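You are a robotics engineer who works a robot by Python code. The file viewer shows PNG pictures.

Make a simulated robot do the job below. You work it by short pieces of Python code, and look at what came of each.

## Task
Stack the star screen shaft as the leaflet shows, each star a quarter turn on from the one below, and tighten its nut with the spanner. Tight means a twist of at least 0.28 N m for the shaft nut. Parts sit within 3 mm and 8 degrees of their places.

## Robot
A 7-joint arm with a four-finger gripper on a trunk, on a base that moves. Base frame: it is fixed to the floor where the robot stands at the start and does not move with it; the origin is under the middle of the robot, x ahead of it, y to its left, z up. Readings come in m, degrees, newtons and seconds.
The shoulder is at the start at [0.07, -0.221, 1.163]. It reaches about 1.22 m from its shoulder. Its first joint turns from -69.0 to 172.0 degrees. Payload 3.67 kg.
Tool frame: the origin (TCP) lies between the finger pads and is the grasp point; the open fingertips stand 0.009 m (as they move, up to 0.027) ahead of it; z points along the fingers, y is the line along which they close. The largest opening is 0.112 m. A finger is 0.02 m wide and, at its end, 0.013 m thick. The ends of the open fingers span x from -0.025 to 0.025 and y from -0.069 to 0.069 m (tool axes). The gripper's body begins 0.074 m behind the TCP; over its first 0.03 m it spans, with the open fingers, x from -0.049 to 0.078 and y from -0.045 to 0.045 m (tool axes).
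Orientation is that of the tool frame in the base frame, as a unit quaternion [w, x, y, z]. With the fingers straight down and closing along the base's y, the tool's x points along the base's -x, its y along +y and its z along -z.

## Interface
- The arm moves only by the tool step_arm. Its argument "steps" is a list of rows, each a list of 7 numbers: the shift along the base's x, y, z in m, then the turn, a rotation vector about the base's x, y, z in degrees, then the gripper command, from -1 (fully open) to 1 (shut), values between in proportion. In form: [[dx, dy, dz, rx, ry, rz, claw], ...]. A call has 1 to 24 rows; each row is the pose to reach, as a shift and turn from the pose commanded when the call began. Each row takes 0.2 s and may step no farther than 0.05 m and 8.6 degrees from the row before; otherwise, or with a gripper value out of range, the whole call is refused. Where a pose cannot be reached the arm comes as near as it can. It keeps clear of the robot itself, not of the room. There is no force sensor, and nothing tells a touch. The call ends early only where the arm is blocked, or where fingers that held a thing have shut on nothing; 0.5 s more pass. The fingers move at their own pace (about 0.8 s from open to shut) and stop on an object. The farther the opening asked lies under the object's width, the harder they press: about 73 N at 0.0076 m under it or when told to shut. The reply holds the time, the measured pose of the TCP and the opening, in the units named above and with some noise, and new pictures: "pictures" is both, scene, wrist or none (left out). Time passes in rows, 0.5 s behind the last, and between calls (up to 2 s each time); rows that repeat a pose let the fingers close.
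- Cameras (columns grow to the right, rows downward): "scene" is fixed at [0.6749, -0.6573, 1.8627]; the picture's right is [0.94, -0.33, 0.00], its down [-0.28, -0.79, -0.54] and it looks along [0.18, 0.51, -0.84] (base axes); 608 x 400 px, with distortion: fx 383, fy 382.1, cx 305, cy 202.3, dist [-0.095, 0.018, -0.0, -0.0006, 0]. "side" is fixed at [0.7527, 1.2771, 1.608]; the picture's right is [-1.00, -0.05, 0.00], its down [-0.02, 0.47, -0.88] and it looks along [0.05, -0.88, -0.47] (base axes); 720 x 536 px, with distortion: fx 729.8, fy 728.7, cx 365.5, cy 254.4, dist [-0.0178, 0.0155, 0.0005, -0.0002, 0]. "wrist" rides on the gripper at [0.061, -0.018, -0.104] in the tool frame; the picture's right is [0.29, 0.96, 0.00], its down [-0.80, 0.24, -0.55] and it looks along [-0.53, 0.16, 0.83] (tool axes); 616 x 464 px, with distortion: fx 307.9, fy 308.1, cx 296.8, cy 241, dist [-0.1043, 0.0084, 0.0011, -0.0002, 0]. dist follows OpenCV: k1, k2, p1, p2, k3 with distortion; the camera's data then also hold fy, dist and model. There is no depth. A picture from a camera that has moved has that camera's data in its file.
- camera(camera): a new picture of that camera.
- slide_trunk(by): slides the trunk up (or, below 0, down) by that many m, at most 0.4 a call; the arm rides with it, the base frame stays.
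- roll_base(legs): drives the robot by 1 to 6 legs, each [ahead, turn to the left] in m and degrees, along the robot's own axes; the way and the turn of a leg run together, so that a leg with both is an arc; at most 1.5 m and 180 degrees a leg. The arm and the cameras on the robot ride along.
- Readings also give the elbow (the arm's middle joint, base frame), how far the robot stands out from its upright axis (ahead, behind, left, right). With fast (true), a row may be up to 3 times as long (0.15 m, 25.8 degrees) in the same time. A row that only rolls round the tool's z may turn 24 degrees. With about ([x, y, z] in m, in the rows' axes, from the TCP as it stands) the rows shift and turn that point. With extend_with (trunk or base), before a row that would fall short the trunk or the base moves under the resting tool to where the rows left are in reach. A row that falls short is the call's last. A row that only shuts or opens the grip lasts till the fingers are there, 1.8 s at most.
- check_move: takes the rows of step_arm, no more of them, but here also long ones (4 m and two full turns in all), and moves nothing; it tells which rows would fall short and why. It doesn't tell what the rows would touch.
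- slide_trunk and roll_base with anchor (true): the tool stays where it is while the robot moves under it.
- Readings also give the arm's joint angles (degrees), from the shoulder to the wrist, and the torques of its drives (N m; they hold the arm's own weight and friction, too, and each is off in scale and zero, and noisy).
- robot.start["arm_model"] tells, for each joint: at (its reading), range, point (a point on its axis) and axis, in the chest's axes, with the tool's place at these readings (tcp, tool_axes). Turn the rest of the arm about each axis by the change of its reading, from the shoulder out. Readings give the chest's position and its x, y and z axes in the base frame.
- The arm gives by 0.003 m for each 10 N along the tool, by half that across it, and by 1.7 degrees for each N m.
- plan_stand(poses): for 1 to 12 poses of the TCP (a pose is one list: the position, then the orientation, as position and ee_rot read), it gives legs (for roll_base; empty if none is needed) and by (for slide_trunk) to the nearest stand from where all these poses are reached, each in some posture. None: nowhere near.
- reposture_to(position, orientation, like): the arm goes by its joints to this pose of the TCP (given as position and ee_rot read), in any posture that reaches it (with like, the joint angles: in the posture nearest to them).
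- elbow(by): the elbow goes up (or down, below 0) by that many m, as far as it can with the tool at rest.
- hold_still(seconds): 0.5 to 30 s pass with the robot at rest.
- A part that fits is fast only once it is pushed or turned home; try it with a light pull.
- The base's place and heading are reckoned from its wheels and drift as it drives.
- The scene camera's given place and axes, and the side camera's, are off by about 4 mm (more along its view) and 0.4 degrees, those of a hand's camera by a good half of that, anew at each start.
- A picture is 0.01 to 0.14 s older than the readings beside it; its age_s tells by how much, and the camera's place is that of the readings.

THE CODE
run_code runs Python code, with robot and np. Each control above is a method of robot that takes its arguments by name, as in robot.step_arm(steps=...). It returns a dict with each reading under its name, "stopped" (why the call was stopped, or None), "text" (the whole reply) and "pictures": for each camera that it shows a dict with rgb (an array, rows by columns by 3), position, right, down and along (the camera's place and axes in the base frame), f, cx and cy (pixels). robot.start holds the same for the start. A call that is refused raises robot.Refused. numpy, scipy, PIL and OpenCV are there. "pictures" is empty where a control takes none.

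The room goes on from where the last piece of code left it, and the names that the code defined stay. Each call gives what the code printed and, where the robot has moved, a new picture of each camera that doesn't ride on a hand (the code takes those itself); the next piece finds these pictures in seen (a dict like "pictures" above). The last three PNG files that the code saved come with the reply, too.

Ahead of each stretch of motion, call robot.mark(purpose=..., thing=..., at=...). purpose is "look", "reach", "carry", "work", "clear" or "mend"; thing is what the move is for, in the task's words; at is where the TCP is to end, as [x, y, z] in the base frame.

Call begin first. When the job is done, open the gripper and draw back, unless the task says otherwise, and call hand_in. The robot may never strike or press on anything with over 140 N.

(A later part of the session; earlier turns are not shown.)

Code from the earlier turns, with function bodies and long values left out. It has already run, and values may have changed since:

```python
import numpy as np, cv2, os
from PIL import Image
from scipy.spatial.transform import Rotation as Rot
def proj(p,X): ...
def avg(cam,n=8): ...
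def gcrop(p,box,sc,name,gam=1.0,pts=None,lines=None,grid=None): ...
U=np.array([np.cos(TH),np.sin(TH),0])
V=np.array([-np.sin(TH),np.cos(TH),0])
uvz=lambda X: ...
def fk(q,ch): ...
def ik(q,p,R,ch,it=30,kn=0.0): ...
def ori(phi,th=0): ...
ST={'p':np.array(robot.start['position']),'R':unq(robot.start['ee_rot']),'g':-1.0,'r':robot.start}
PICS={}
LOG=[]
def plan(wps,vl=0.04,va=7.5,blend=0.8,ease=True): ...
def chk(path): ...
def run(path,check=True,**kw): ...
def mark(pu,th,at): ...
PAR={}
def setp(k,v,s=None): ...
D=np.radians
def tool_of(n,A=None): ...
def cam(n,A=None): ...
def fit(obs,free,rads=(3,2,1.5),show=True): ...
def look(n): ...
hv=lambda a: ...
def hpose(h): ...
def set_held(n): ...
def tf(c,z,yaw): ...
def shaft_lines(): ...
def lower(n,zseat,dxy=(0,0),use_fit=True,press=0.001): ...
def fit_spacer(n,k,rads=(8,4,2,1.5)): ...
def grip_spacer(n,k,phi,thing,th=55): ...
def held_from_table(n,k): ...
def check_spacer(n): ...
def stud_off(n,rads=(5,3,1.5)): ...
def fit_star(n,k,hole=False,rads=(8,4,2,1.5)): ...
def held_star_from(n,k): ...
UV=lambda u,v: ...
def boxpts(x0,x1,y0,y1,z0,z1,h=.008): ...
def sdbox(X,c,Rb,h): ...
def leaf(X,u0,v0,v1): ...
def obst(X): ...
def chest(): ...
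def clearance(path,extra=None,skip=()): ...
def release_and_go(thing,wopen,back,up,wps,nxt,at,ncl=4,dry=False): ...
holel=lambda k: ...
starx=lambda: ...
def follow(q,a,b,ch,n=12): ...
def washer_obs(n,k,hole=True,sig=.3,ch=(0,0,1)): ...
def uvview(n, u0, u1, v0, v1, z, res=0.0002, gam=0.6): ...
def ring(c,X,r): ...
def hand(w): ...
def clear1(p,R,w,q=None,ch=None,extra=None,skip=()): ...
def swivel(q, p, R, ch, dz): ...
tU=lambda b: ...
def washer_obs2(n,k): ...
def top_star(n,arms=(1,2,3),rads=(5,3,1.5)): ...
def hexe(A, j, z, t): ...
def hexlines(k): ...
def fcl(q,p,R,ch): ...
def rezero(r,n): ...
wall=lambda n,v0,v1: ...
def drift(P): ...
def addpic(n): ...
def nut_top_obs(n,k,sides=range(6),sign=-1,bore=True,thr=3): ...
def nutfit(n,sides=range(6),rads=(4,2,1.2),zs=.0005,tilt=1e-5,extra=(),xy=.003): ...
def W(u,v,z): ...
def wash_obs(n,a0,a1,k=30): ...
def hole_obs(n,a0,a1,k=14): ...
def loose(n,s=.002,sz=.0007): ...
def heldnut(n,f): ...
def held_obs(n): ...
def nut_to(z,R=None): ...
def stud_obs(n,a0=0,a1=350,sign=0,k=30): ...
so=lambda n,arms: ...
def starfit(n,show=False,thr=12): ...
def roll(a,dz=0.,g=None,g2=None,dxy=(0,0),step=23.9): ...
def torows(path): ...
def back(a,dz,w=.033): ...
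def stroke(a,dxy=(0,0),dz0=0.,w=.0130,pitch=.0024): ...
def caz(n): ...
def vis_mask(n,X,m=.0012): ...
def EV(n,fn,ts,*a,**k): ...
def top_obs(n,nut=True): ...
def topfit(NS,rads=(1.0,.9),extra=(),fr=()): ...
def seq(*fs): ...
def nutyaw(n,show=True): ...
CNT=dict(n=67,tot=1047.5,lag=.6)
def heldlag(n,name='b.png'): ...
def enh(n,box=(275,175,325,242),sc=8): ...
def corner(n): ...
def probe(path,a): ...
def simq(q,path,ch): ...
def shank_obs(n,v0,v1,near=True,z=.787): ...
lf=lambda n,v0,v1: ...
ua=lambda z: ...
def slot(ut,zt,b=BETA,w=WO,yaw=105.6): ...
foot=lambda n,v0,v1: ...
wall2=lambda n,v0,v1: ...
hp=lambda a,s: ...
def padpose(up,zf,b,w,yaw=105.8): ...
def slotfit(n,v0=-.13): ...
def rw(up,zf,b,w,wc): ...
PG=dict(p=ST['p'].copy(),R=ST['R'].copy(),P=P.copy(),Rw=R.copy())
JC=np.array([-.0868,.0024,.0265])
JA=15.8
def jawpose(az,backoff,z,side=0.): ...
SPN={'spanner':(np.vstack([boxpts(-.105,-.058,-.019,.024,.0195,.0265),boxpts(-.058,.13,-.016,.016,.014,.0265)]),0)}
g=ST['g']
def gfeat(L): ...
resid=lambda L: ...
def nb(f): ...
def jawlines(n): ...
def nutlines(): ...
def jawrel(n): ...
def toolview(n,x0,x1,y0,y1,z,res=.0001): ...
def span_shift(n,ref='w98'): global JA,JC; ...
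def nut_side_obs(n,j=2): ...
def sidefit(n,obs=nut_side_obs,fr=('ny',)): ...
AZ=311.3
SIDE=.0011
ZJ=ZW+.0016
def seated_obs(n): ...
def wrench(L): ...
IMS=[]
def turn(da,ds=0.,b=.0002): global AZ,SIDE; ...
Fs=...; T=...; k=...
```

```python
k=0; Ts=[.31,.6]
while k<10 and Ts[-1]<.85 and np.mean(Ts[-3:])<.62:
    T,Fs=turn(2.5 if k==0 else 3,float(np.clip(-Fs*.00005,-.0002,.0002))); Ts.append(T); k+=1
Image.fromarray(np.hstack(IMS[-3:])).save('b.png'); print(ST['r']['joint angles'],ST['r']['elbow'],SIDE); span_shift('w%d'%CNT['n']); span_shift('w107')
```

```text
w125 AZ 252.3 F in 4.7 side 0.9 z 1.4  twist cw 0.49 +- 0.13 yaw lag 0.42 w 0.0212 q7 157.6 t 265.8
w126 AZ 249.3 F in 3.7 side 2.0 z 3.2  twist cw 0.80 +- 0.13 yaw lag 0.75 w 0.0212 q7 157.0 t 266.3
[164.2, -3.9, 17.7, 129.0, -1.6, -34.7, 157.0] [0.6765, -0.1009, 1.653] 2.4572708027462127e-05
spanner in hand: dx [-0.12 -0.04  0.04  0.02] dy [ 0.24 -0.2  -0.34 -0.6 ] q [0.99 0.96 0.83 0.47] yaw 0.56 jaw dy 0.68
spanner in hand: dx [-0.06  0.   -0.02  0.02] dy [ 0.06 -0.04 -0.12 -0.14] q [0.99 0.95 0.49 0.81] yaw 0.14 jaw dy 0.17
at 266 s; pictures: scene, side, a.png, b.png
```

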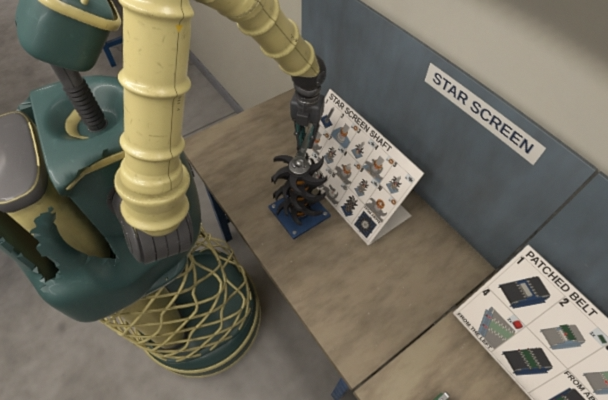

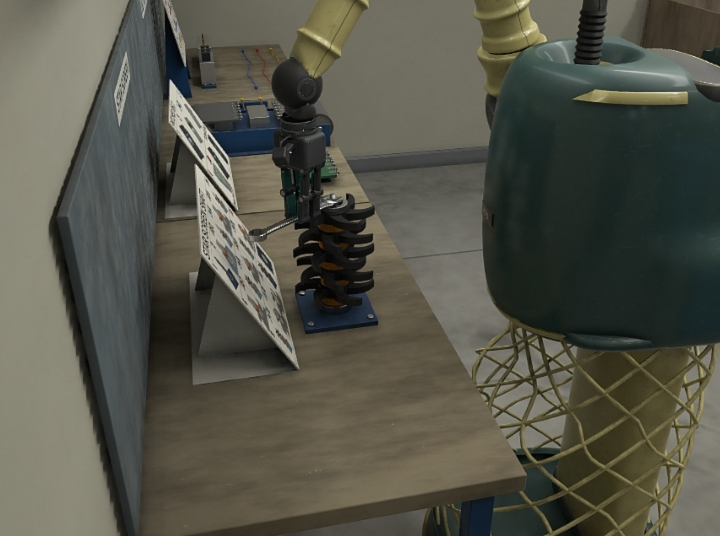

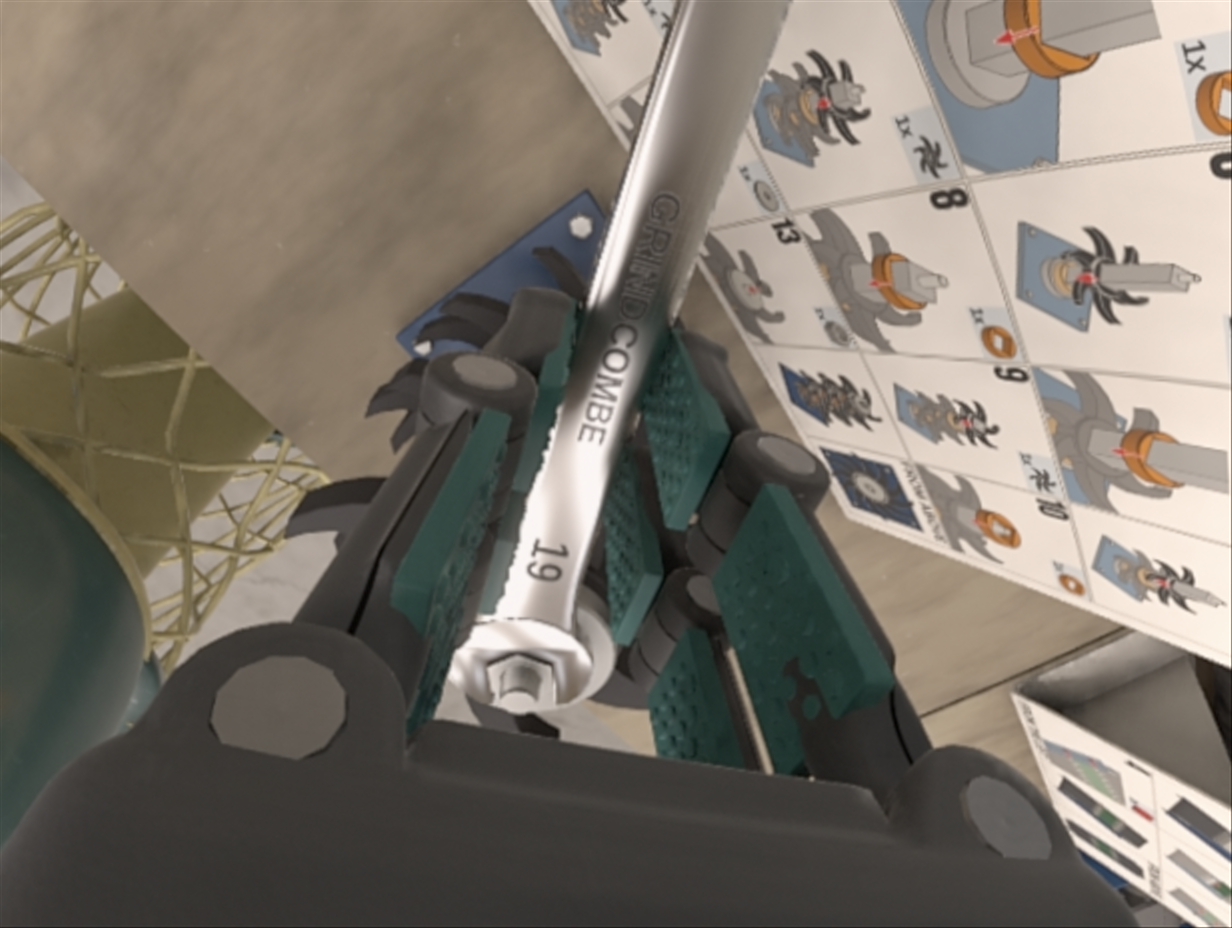

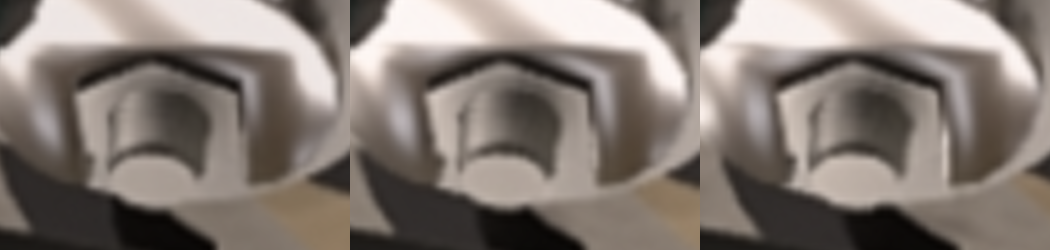

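```python
T,Fs=turn(2.5); n='w%d'%CNT['n']; print(LOG[-1]['joint torques'],resid(LOG[-1]).round(2))
JCk,JAk=JC.copy(),JA; span_shift(n)
setp('ny',[D(AZ+6-300)],[D(4)]); o=sidefit(n,seated_obs); JC,JA=JCk,JAk
```

```text
w127 AZ 246.8 F in 5.0 side 1.2 z 3.7  twist cw 0.92 +- 0.13 yaw lag 1.16 w 0.0212 q7 157.9 t 266.8
[29.41, 7.58, -2.74, -10.18, -0.01, -1.08, 0.86] [ 0.53  1.01 -2.58  0.9  -0.05 -1.08  0.72]
spanner in hand: dx [-0.08 -0.04  0.04 -0.02] dy [ 0.26 -0.22 -0.36 -0.64] q [0.98 0.97 0.84 0.47] yaw 0.60 jaw dy 0.73
w127 jaw az 248.52 (nut-jaw 2.05) backoff 0.80 side -0.24 above washer 1.28 perr [-0.46  2.36  0.54] pitch [ 0.26 -0.12]
at 267 s; pictures: scene, side, a.png, b.png, c.png
```

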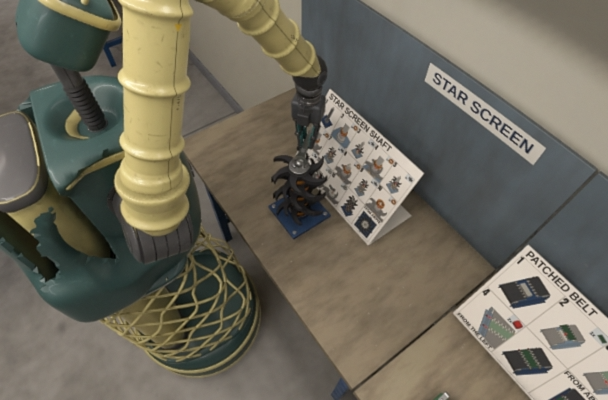

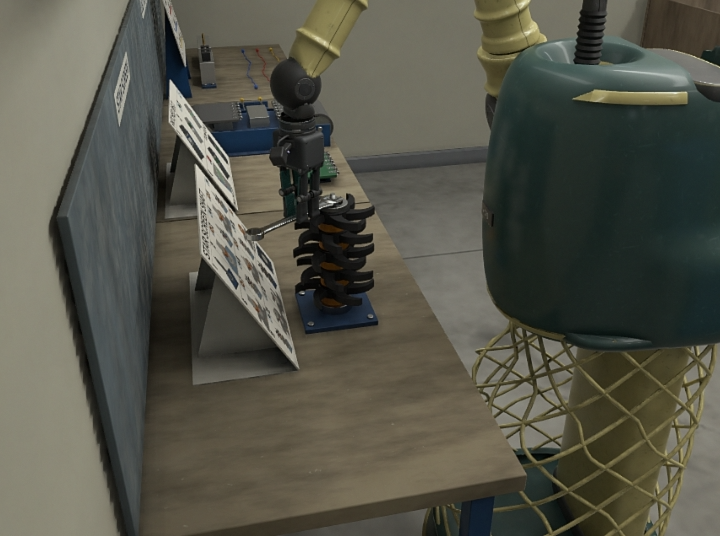

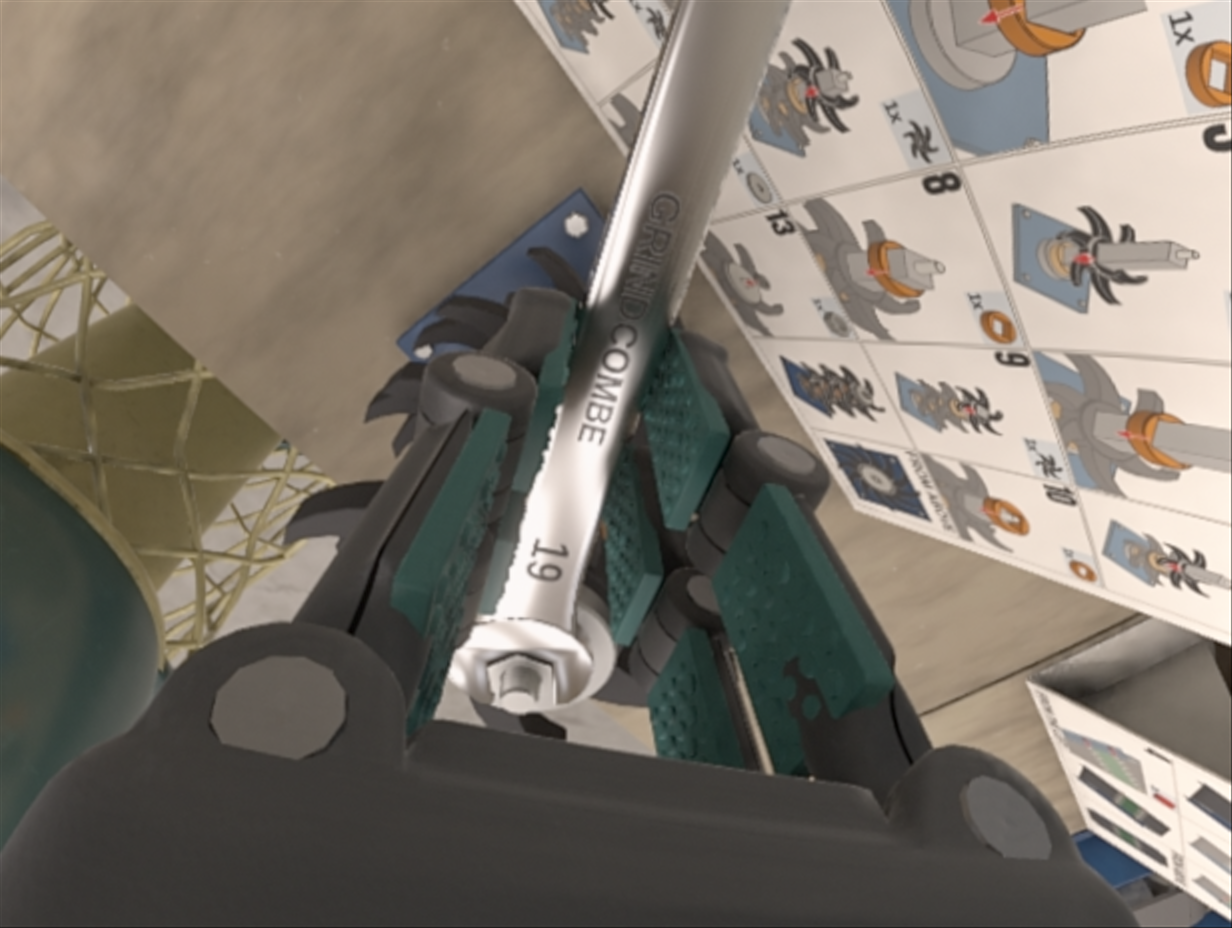

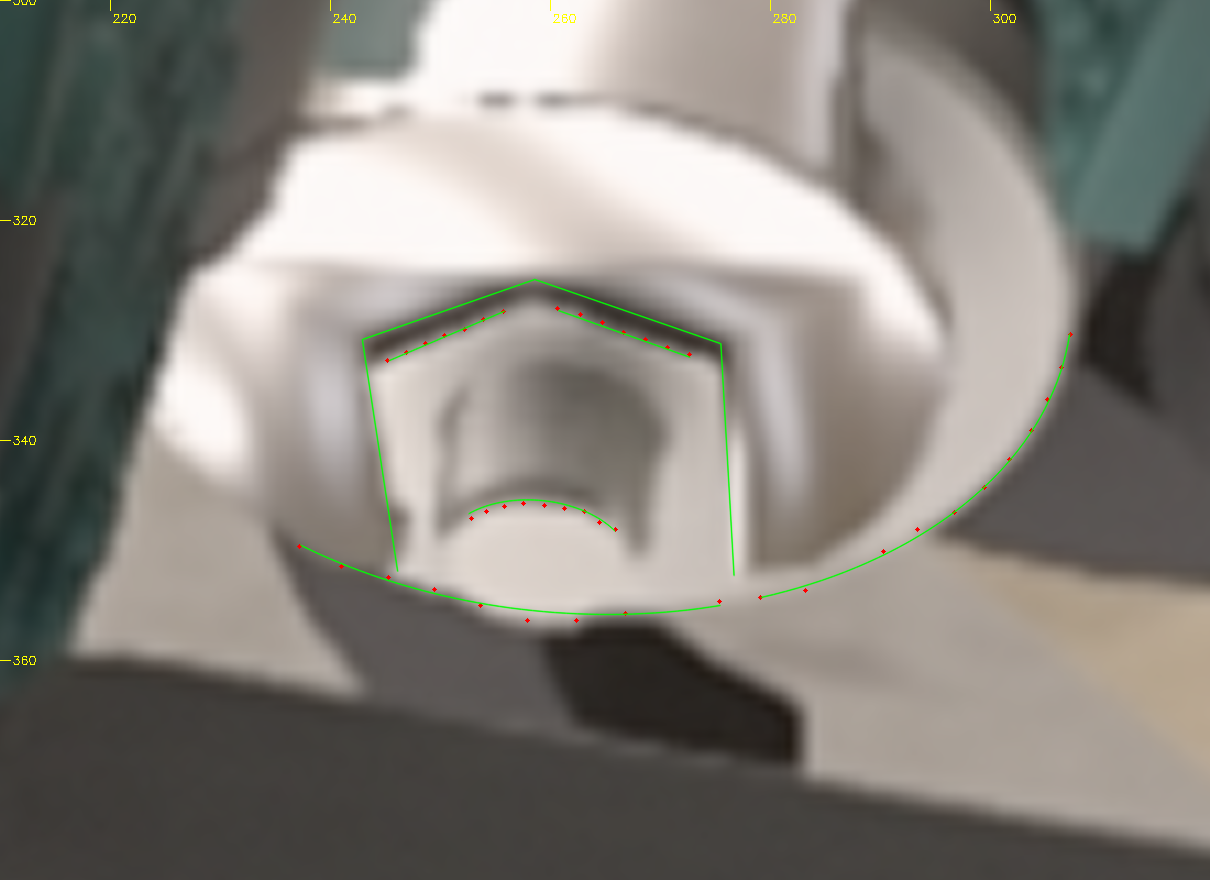

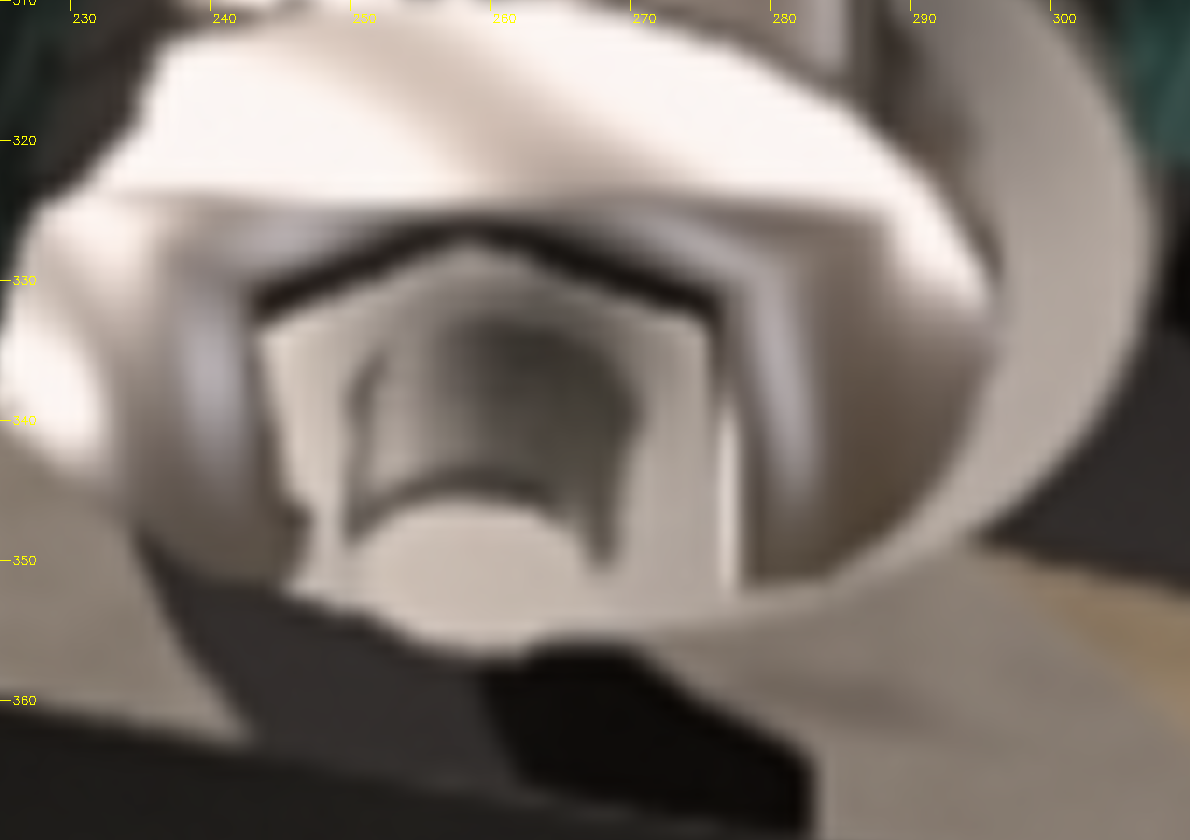

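```python
mark('clear','shaft nut',jawpose(249.8,.02,ZJ+.022,SIDE)[0])
T,Fs=turn(-3.0,0,.0010); print(resid(LOG[-1]).round(2)); n='w%d'%CNT['n']
span_shift(n); setp('ny',PAR['ny'],[D(4)]); o=sidefit(n,seated_obs); JC,JA=JCk,JAk
```

```text
w128 AZ 249.8 F in 1.8 side -1.0 z -0.3  twist cw 0.20 +- 0.13 yaw lag -0.02 w 0.0212 q7 157.0 t 267.4
[ 0.12  0.84 -0.28  1.92  0.16 -0.42  0.25]
spanner in hand: dx [-0.1  -0.04  0.04 -0.02] dy [ 0.26 -0.22 -0.36 -0.64] q [0.99 0.95 0.85 0.46] yaw 0.60 jaw dy 0.73
w128 jaw az 250.34 (nut-jaw -0.23) backoff 1.22 side -0.35 above washer 2.32 perr [0.77 1.18 0.83] pitch [-0.23  0.09]
at 267 s; pictures: scene, side, a.png, b.png, c.png
```

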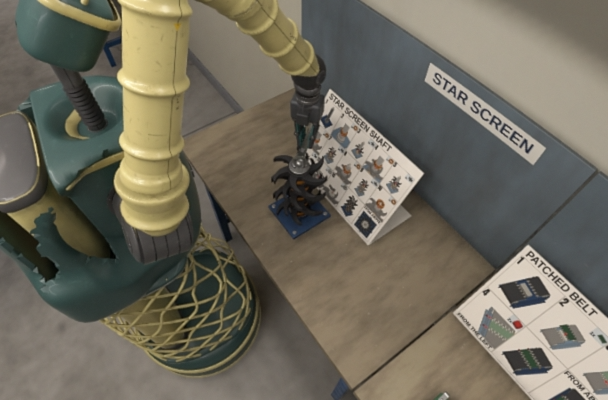

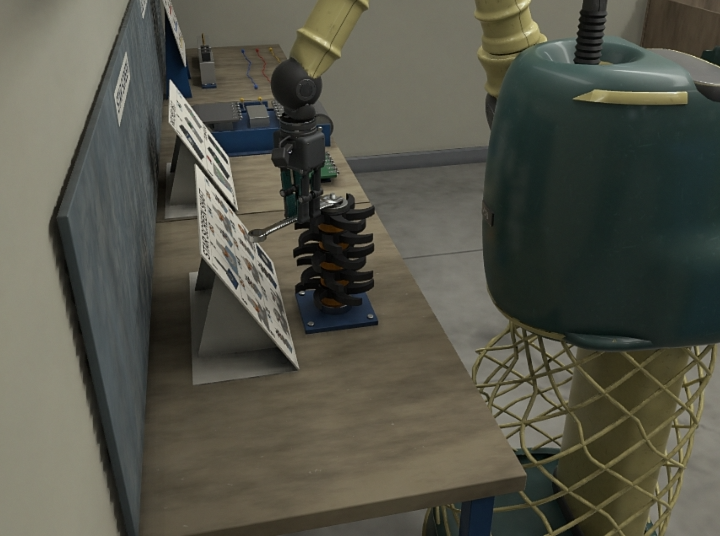

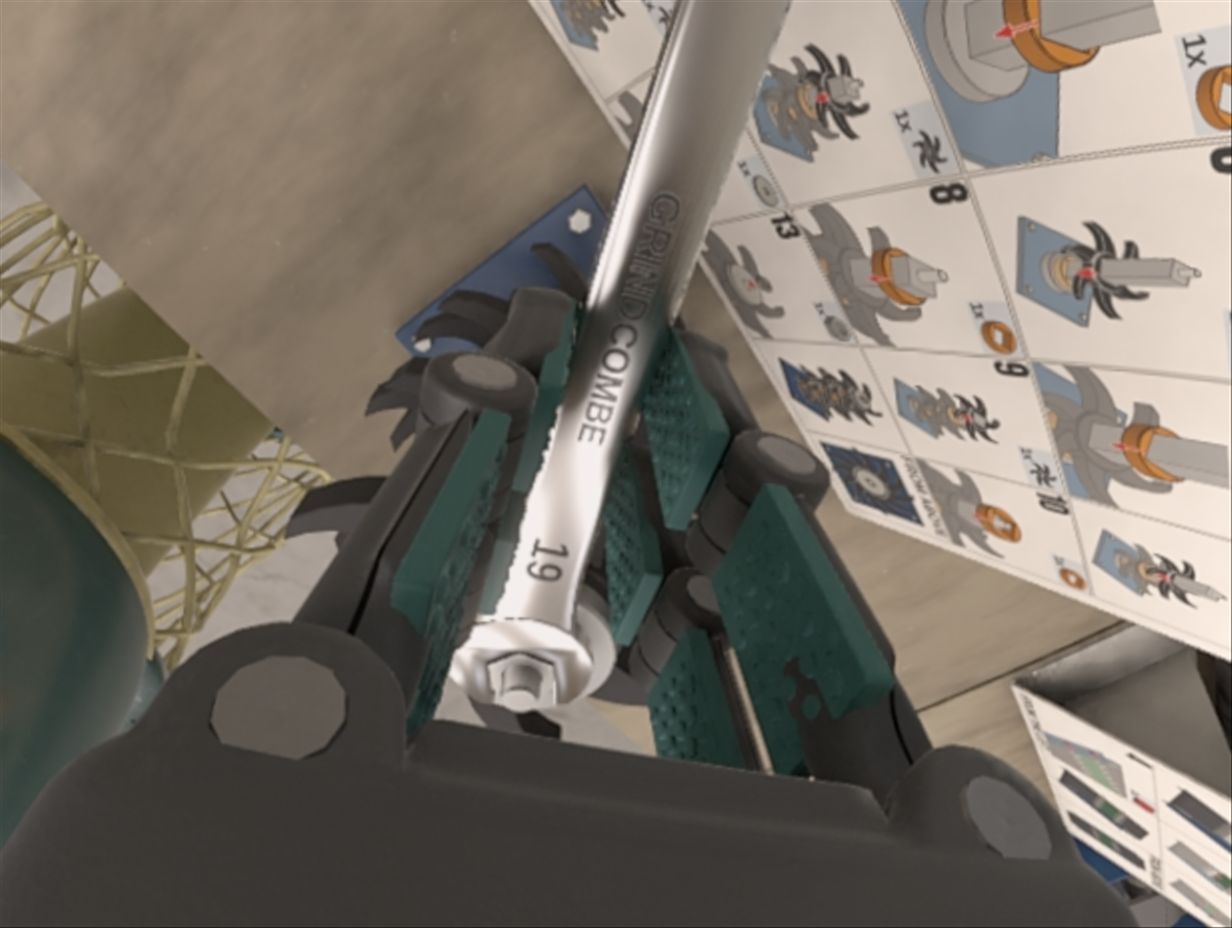

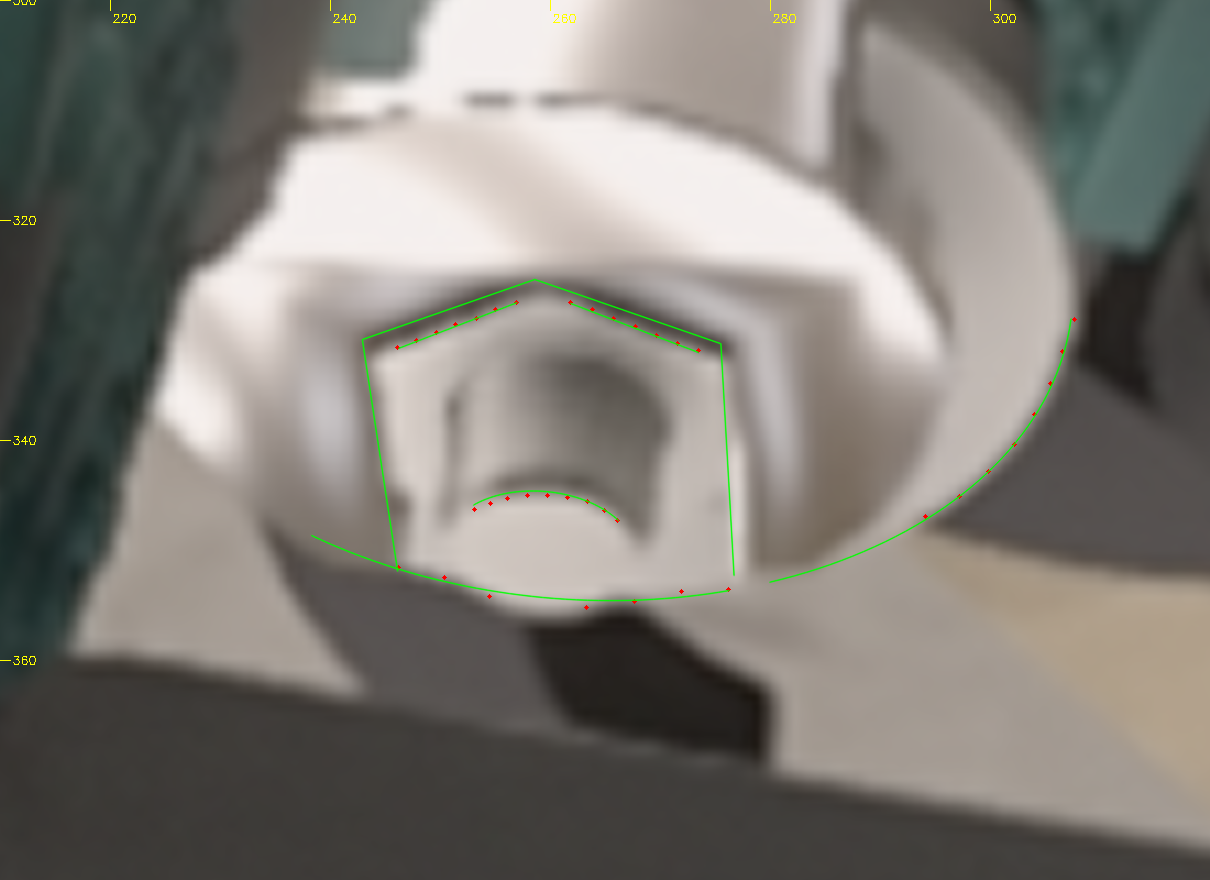

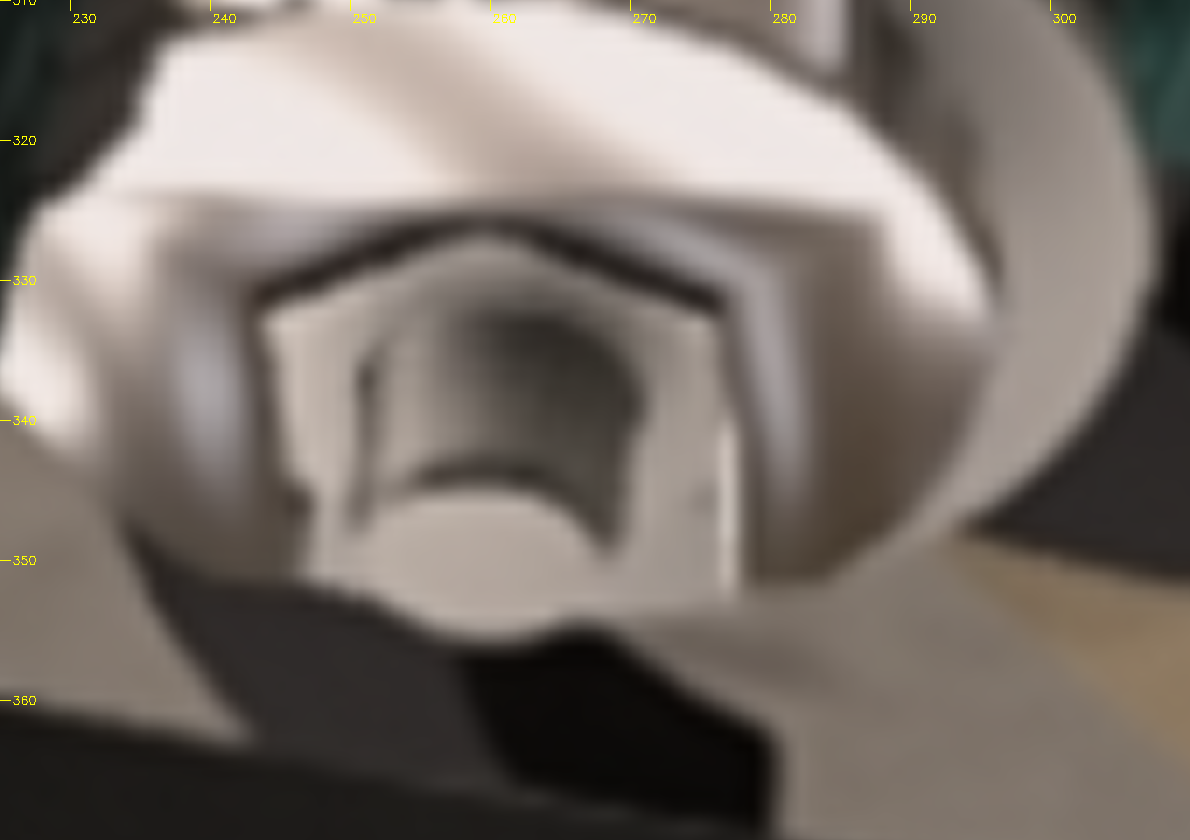

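```python
path=[(*jawpose(AZ,b,ZJ+h,SIDE),g) for b,h in((.005,.0005),(.012,.002),(.021,.006),(.028,.012))]
r=run(path); n='w129'; look(n); span_shift(n); print(wrench(LOG[-1])[0]); setp('ny',PAR['ny'],[D(4)])
def off_obs(n):
    o=nut_side_obs(n); o[0].ts=D(caz(n)+np.linspace(-130,-75,12)); return o
o=sidefit(n,off_obs); print('nut corners',np.degrees(PAR['ny'][0])%60)
Rp=PG['R']; pp=PG['p']-.003*U
wps=[(ST['p']+[0,0,.03]+.02*hv(60),ori(60),g,.03),(W(1.06,-.195,1.112),ori(92),g,.035),(W(1.15,-.208,1.108),Rp,g,.035),(W(1.166,-.209,1.07),Rp,g,.025),(W(1.167,-.21,.89),Rp,g,.035),(pp+[0,0,.016]-.002*U,Rp,g,.025)]
path=plan(wps); print(len(path),chk(path)); c=clearance(path+[(pp,Rp,g)][:0],SPN); print(uvz(pp))
q=np.array(ST['r']['joint angles']); ez=[]
for p,R,_ in path+[(pp,Rp,g)]: q,_e=ik(q,p,R,chest()); ez.append(fk(q,chest())[2][3][2])
print('max elbow z',max(ez),'forearm',fcl(q,pp,Rp,chest()))
```

```text
t 268.7 stop None p [0.9434, 0.0833, 1.0703] err mm [-2.6 -1.7  0.9] deg [-0.14 -0.02 -0.18] w 0.0212 
  q [164.2, -5.8, 19.1, 125.8, 0.2, -37.7, 157.8] tq [29.47, 8.14, -1.2, -12.85, -0.07, -0.15, 0.08] chest [0.4004, 0.0223, 1.1633]
cam-derived err [-0.7 -1.1  1.5] [-0.22 -0.12 -0.22]
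spanner in hand: dx [-0.12 -0.04  0.04 -0.02] dy [ 0.24 -0.22 -0.34 -0.62] q [0.99 0.92 0.88 0.51] yaw 0.57 jaw dy 0.69
F in -0.0 side 0.6 z 2.2  twist cw 0.01 +- 0.13
w129 jaw az 250.11 (nut-jaw 0.90) backoff 28.01 side -2.22 above washer 14.82 perr [-0.84  1.48  1.2 ] pitch [-0.32 -0.03]
nut corners 11.009299506200009
20 every row is in reach
{'leaf': (0.014, 'body', 14), 'nb': (0.4825, 'spanner', 19), 'wall': (0.0087, 'body', 19), 'shaft': (0.0121, 'spanner', 0), 'stack': (0.0274, 'spanner', 0)} [123.  -0.  18.  92. -27. -35. 118.]
[ 1.1757 -0.211   0.8096]
max elbow z 1.6515304451714998 forearm 0.0126
at 269 s; pictures: scene, side, a.png, b.png, c.png
```

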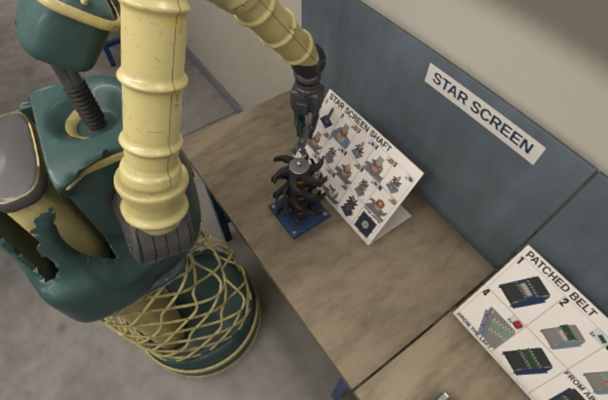

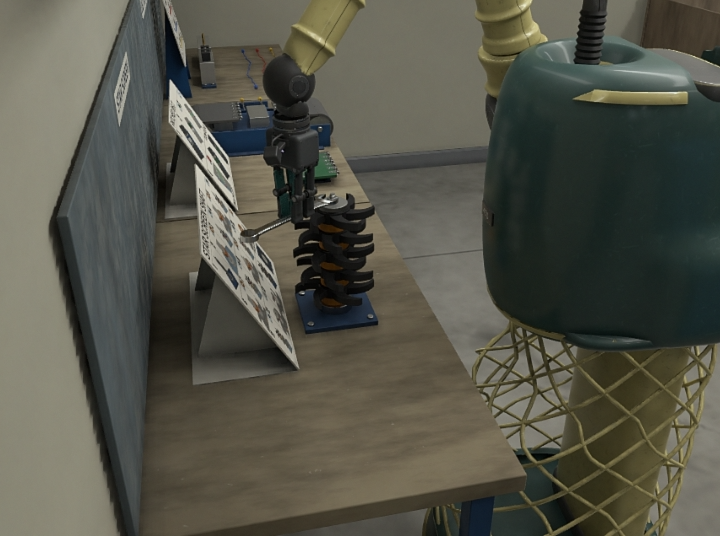

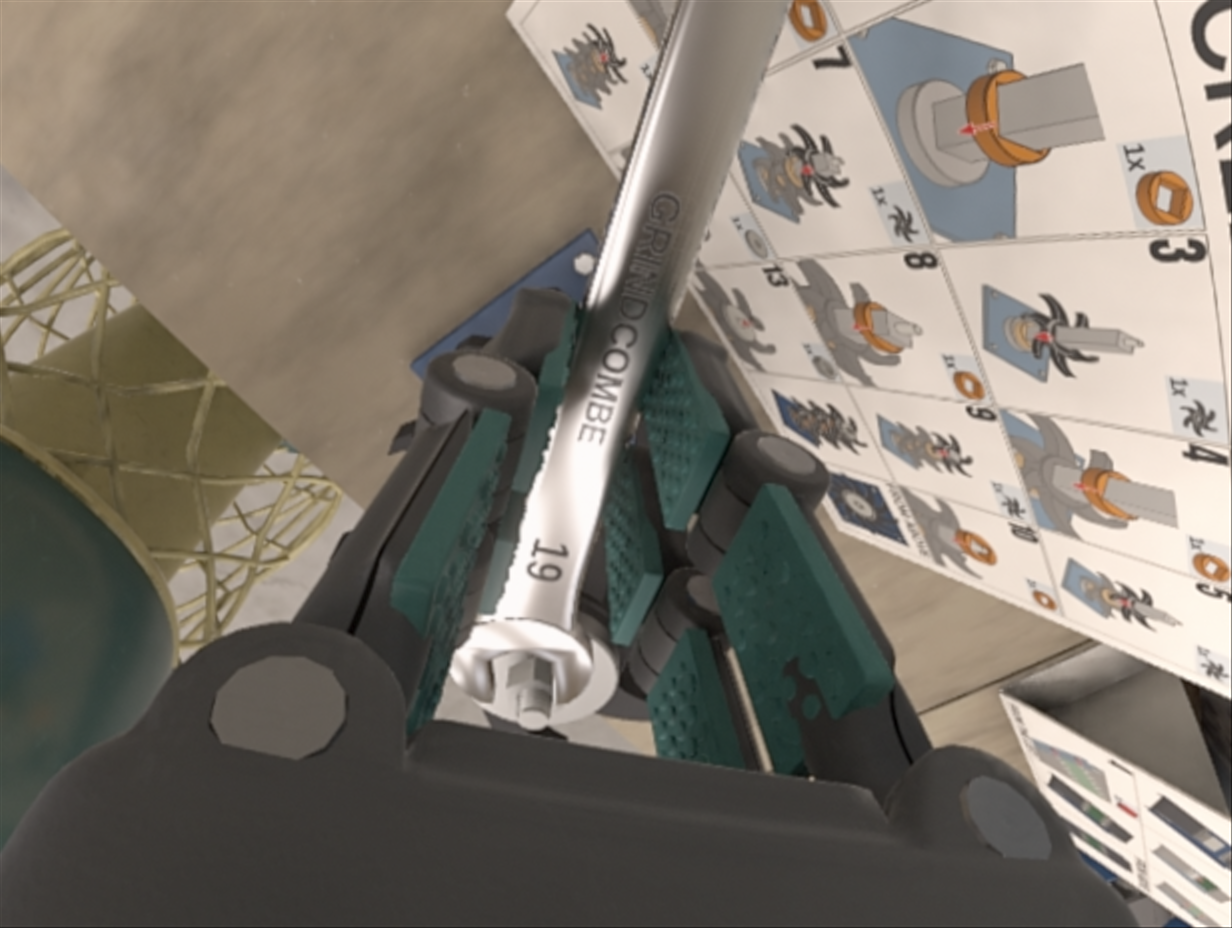

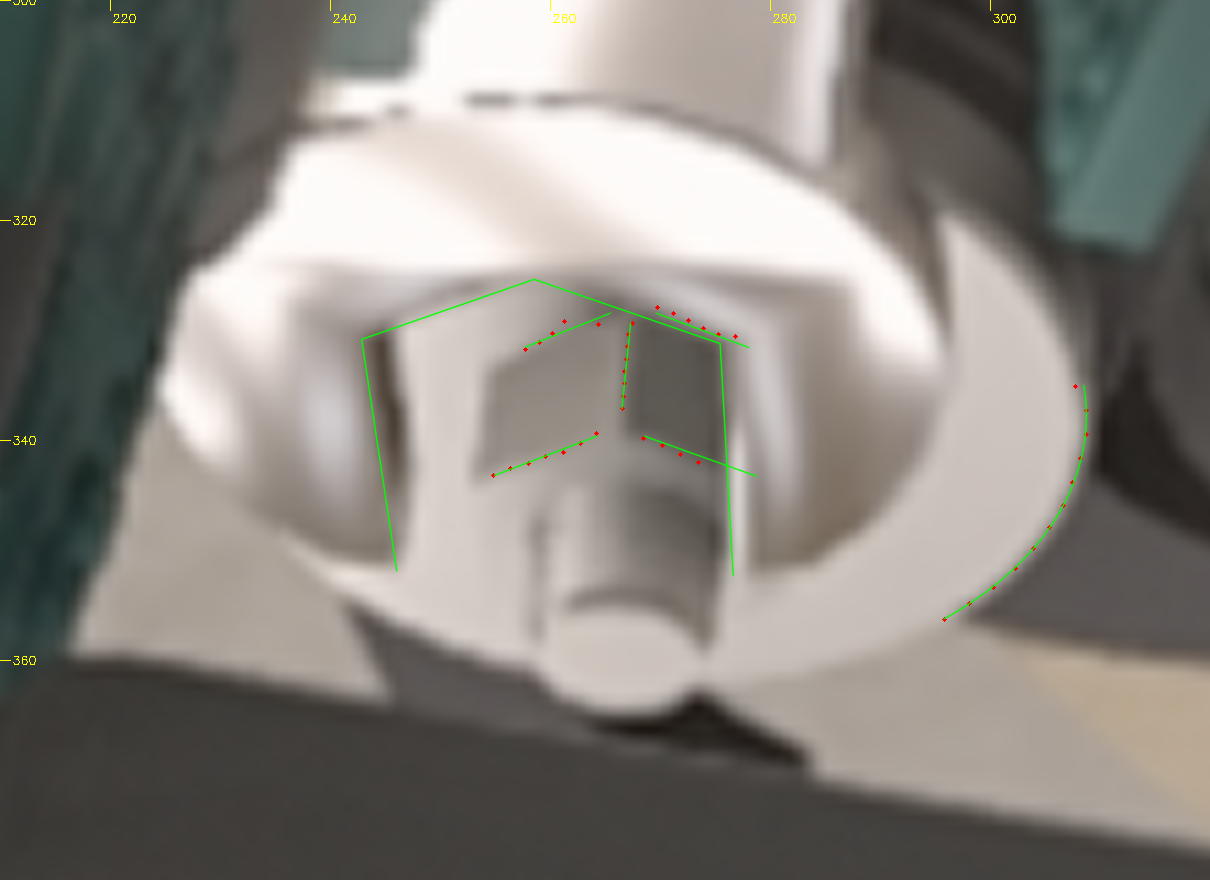

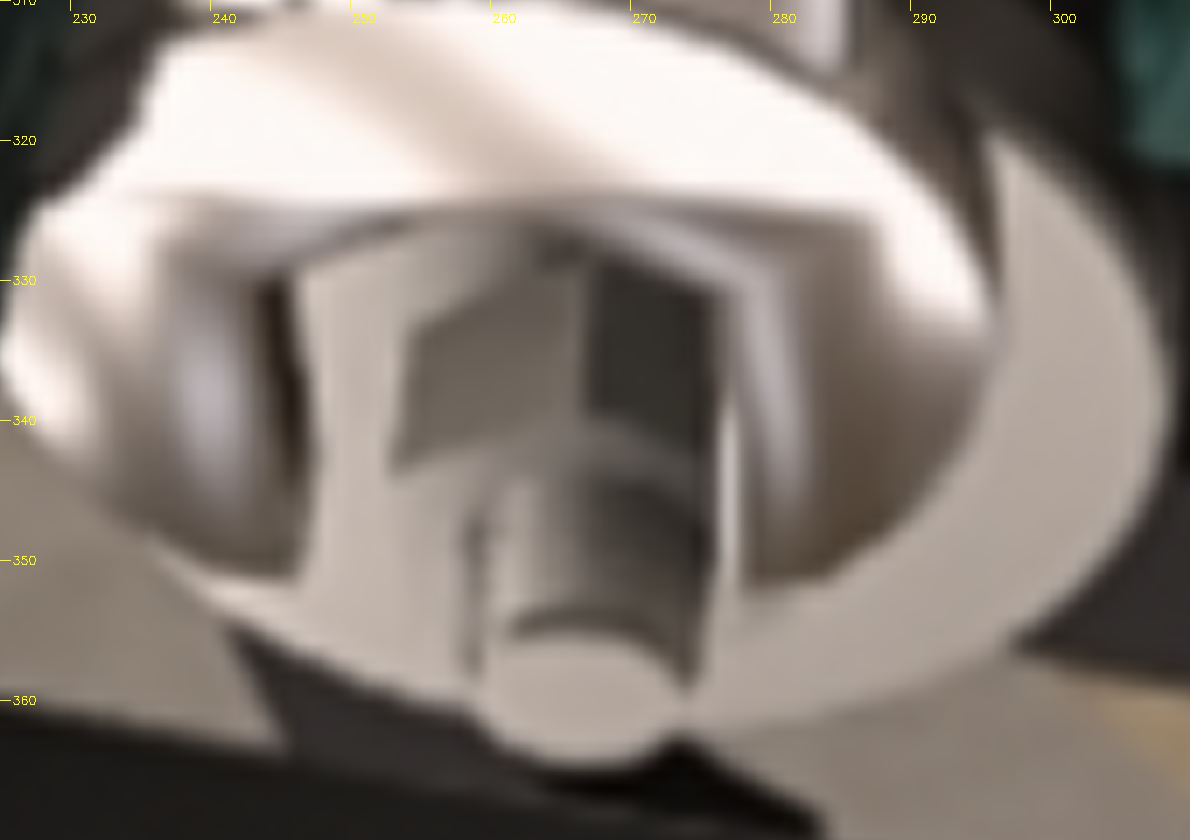

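```python
pp=PG['p']-.0015*U
wps[-2]=(W(1.170,-.21,.89),Rp,g,.035); wps[-1]=(pp+[0,0,.02]-.002*U,Rp,g,.022)
path=plan(wps); c=clearance(path,SPN); assert min(v[0] for v in c.values())>.006
mark('carry','spanner',pp); r=run(path); n='w130'; look(n); print(resid(LOG[-1]).round(2),r['elbow'])
d=PAR['c_'+n].copy(); setp('c_'+n,d,[.003,.003,.002]+[D(.05)]*3)
o=[wall2(n,-.125,-.20),foot(n,-.14,-.175)]; fit(o,['c_'+n],rads=(6,2,1.2)); PAR['c_'+n][:3]-=V*((PAR['c_'+n]-d)[:3]@V); P,R=tool_of(n); print(uvz(P),uvz(PG['P']),np.degrees(Rot.from_matrix(R@PG['Rw'].T).as_rotvec()))
PICS['SD28']=avg('side',6); q=np.array(r['joint angles']); print('forearm now',fcl(q,ST['p'],Rp,chest()),'end',fcl(ik(q,pp,Rp,chest())[0],pp,Rp,chest()))
gcrop(PICS['SD28'],(110,130,270,400),4.5,'b.png',.6,grid=20,pts=proj(cam('SD28'),np.array([W(1.107,-.21,1.045)])));
```

```text
{'leaf': (0.016, 'body', 13), 'nb': (0.4827, 'spanner', 19), 'wall': (0.0072, 'body', 19), 'shaft': (0.0122, 'spanner', 0), 'stack': (0.0275, 'spanner', 0)} [124.  -0.  18.  92. -27. -36. 118.]
t 273.5 stop None p [1.1876, 0.1201, 0.8312] err mm [-0.2 -1.6  1.6] deg [-0.24  0.24 -0.22] w 0.0212 
  q [123.8, -0.2, 18.1, 92.2, -26.5, -35.9, 118.5] tq [55.25, 3.48, 4.88, -10.98, -0.02, -0.01, 0.19] chest [0.4008, 0.0243, 1.1634]
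cam-derived err [ 0.7 -0.4  1.7] [-0.31  0.23 -0.22]
[ 1.22 -0.29  0.23 -0.8  -0.05  0.    0.05] [0.9536, -0.0789, 1.4226]
rms 0.67 35
  c_w130 [0.24, 2.96, 0.1, 0.02, 0.01, 3.1] +- [0.83, 2.88, 0.14, 0.86, 0.87, 0.81]
[ 1.1769 -0.2088  0.8314] [ 1.179  -0.2065  0.8076] [-0.3126  0.0832  0.0508]
forearm now 0.0235 end 0.0138
at 274 s; pictures: scene, side, a.png, b.png
```

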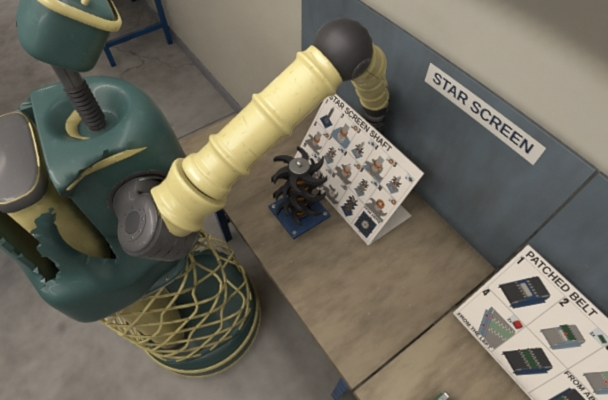

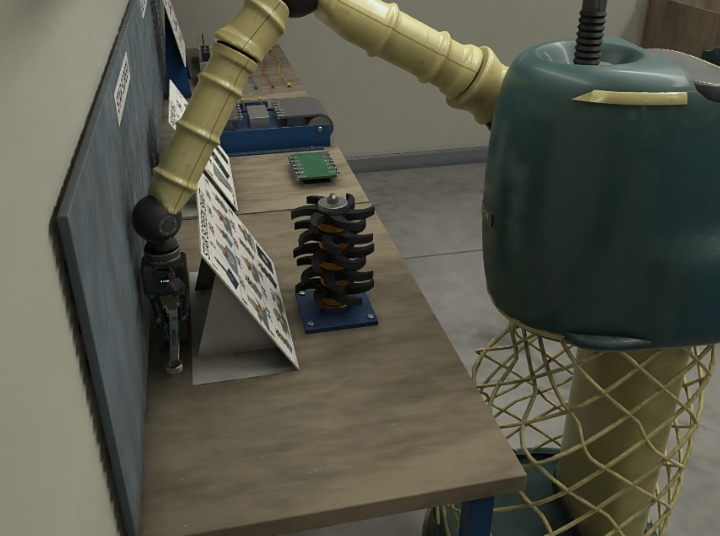

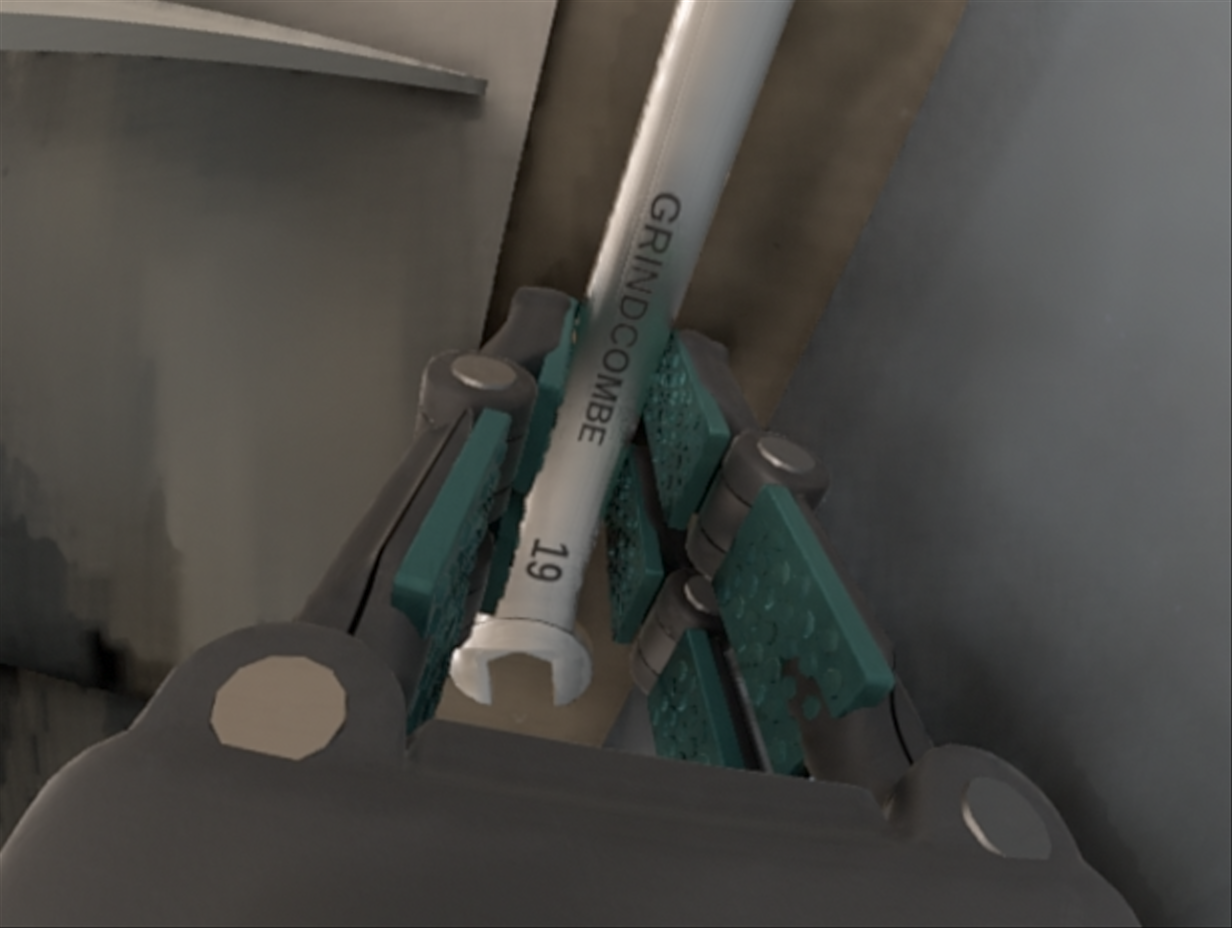

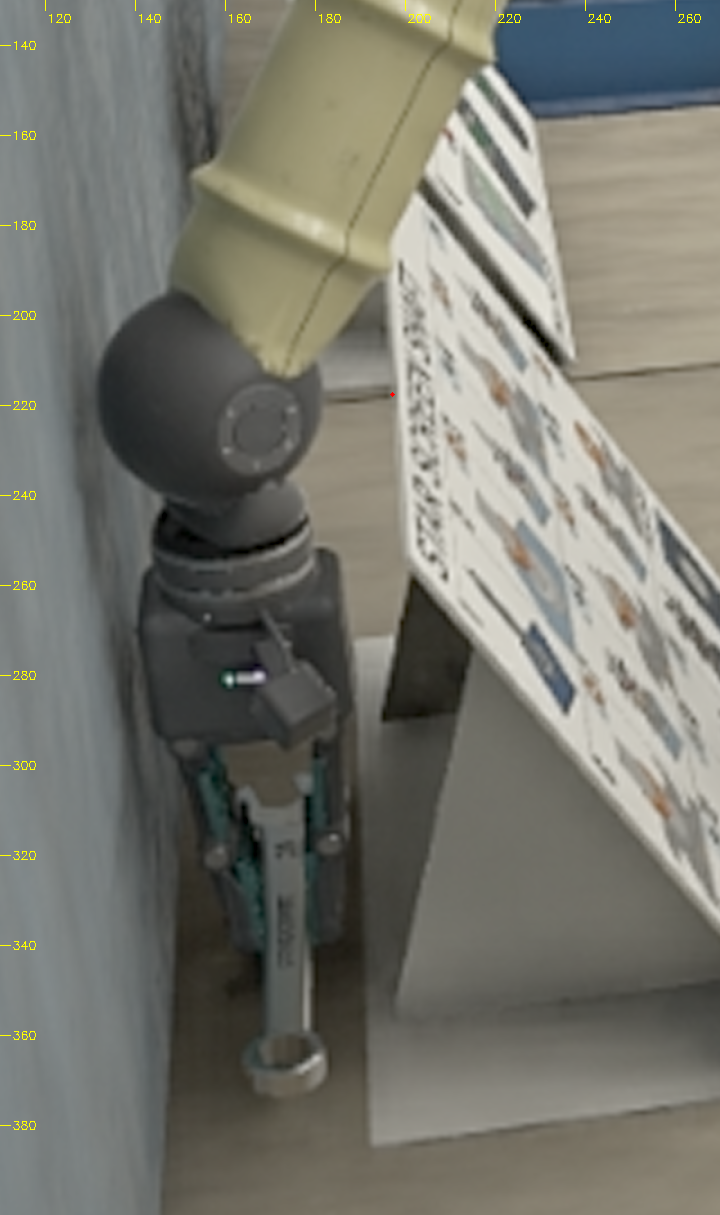

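```python
p0=ST['p'].copy()
Rd=Rot.from_rotvec(np.radians([0.3,0,0])).as_matrix()@ST['R']
pt=p0+np.array([0,0,-0.0236])+0.0007*U
path=plan([(p0+np.array([0,0,-0.017])+0.0005*U,Rd,ST['g'],0.008),(pt,Rd,ST['g'],0.003)])
clearance(path); print(len(path), resid(ST['r']).round(2))
mark('carry','spanner',pt)
r=run(path)
P=np.array(r['position']); print(P@U,P@V,P[2],r['gripper_width'],resid(r).round(2))
look('w131')
```

```text
{'leaf': (0.0095, 'finger', 3), 'nb': (0.5109, 'forearm', 5), 'wall': (0.0066, 'body', 5), 'shaft': (0.2156, 'forearm', 5), 'stack': (0.1678, 'forearm', 5)} [122.  -0.  18.  92. -27. -34. 118.]
6 [ 1.22 -0.29  0.23 -0.8  -0.05  0.    0.05]
t 275.0 stop None p [1.1873, 0.1214, 0.8079] err mm [-1.2 -0.5  1.9] deg [-0.04  0.14 -0.31] w 0.0212 
  q [122.0, -0.6, 17.4, 91.9, -26.4, -33.7, 118.2] tq [55.74, 3.94, 4.85, -9.76, 0.04, 0.12, 0.16] chest [0.4007, 0.0244, 1.1634]
1.1746582469930427 -0.21118061646664496 0.8079 0.0212 [1.33 0.26 0.35 0.03 0.01 0.11 0.02]
cam-derived err [-1.  -0.9  1.7] [-0.05 -0.06 -0.06]
at 275 s; pictures: scene, side, a.png
```

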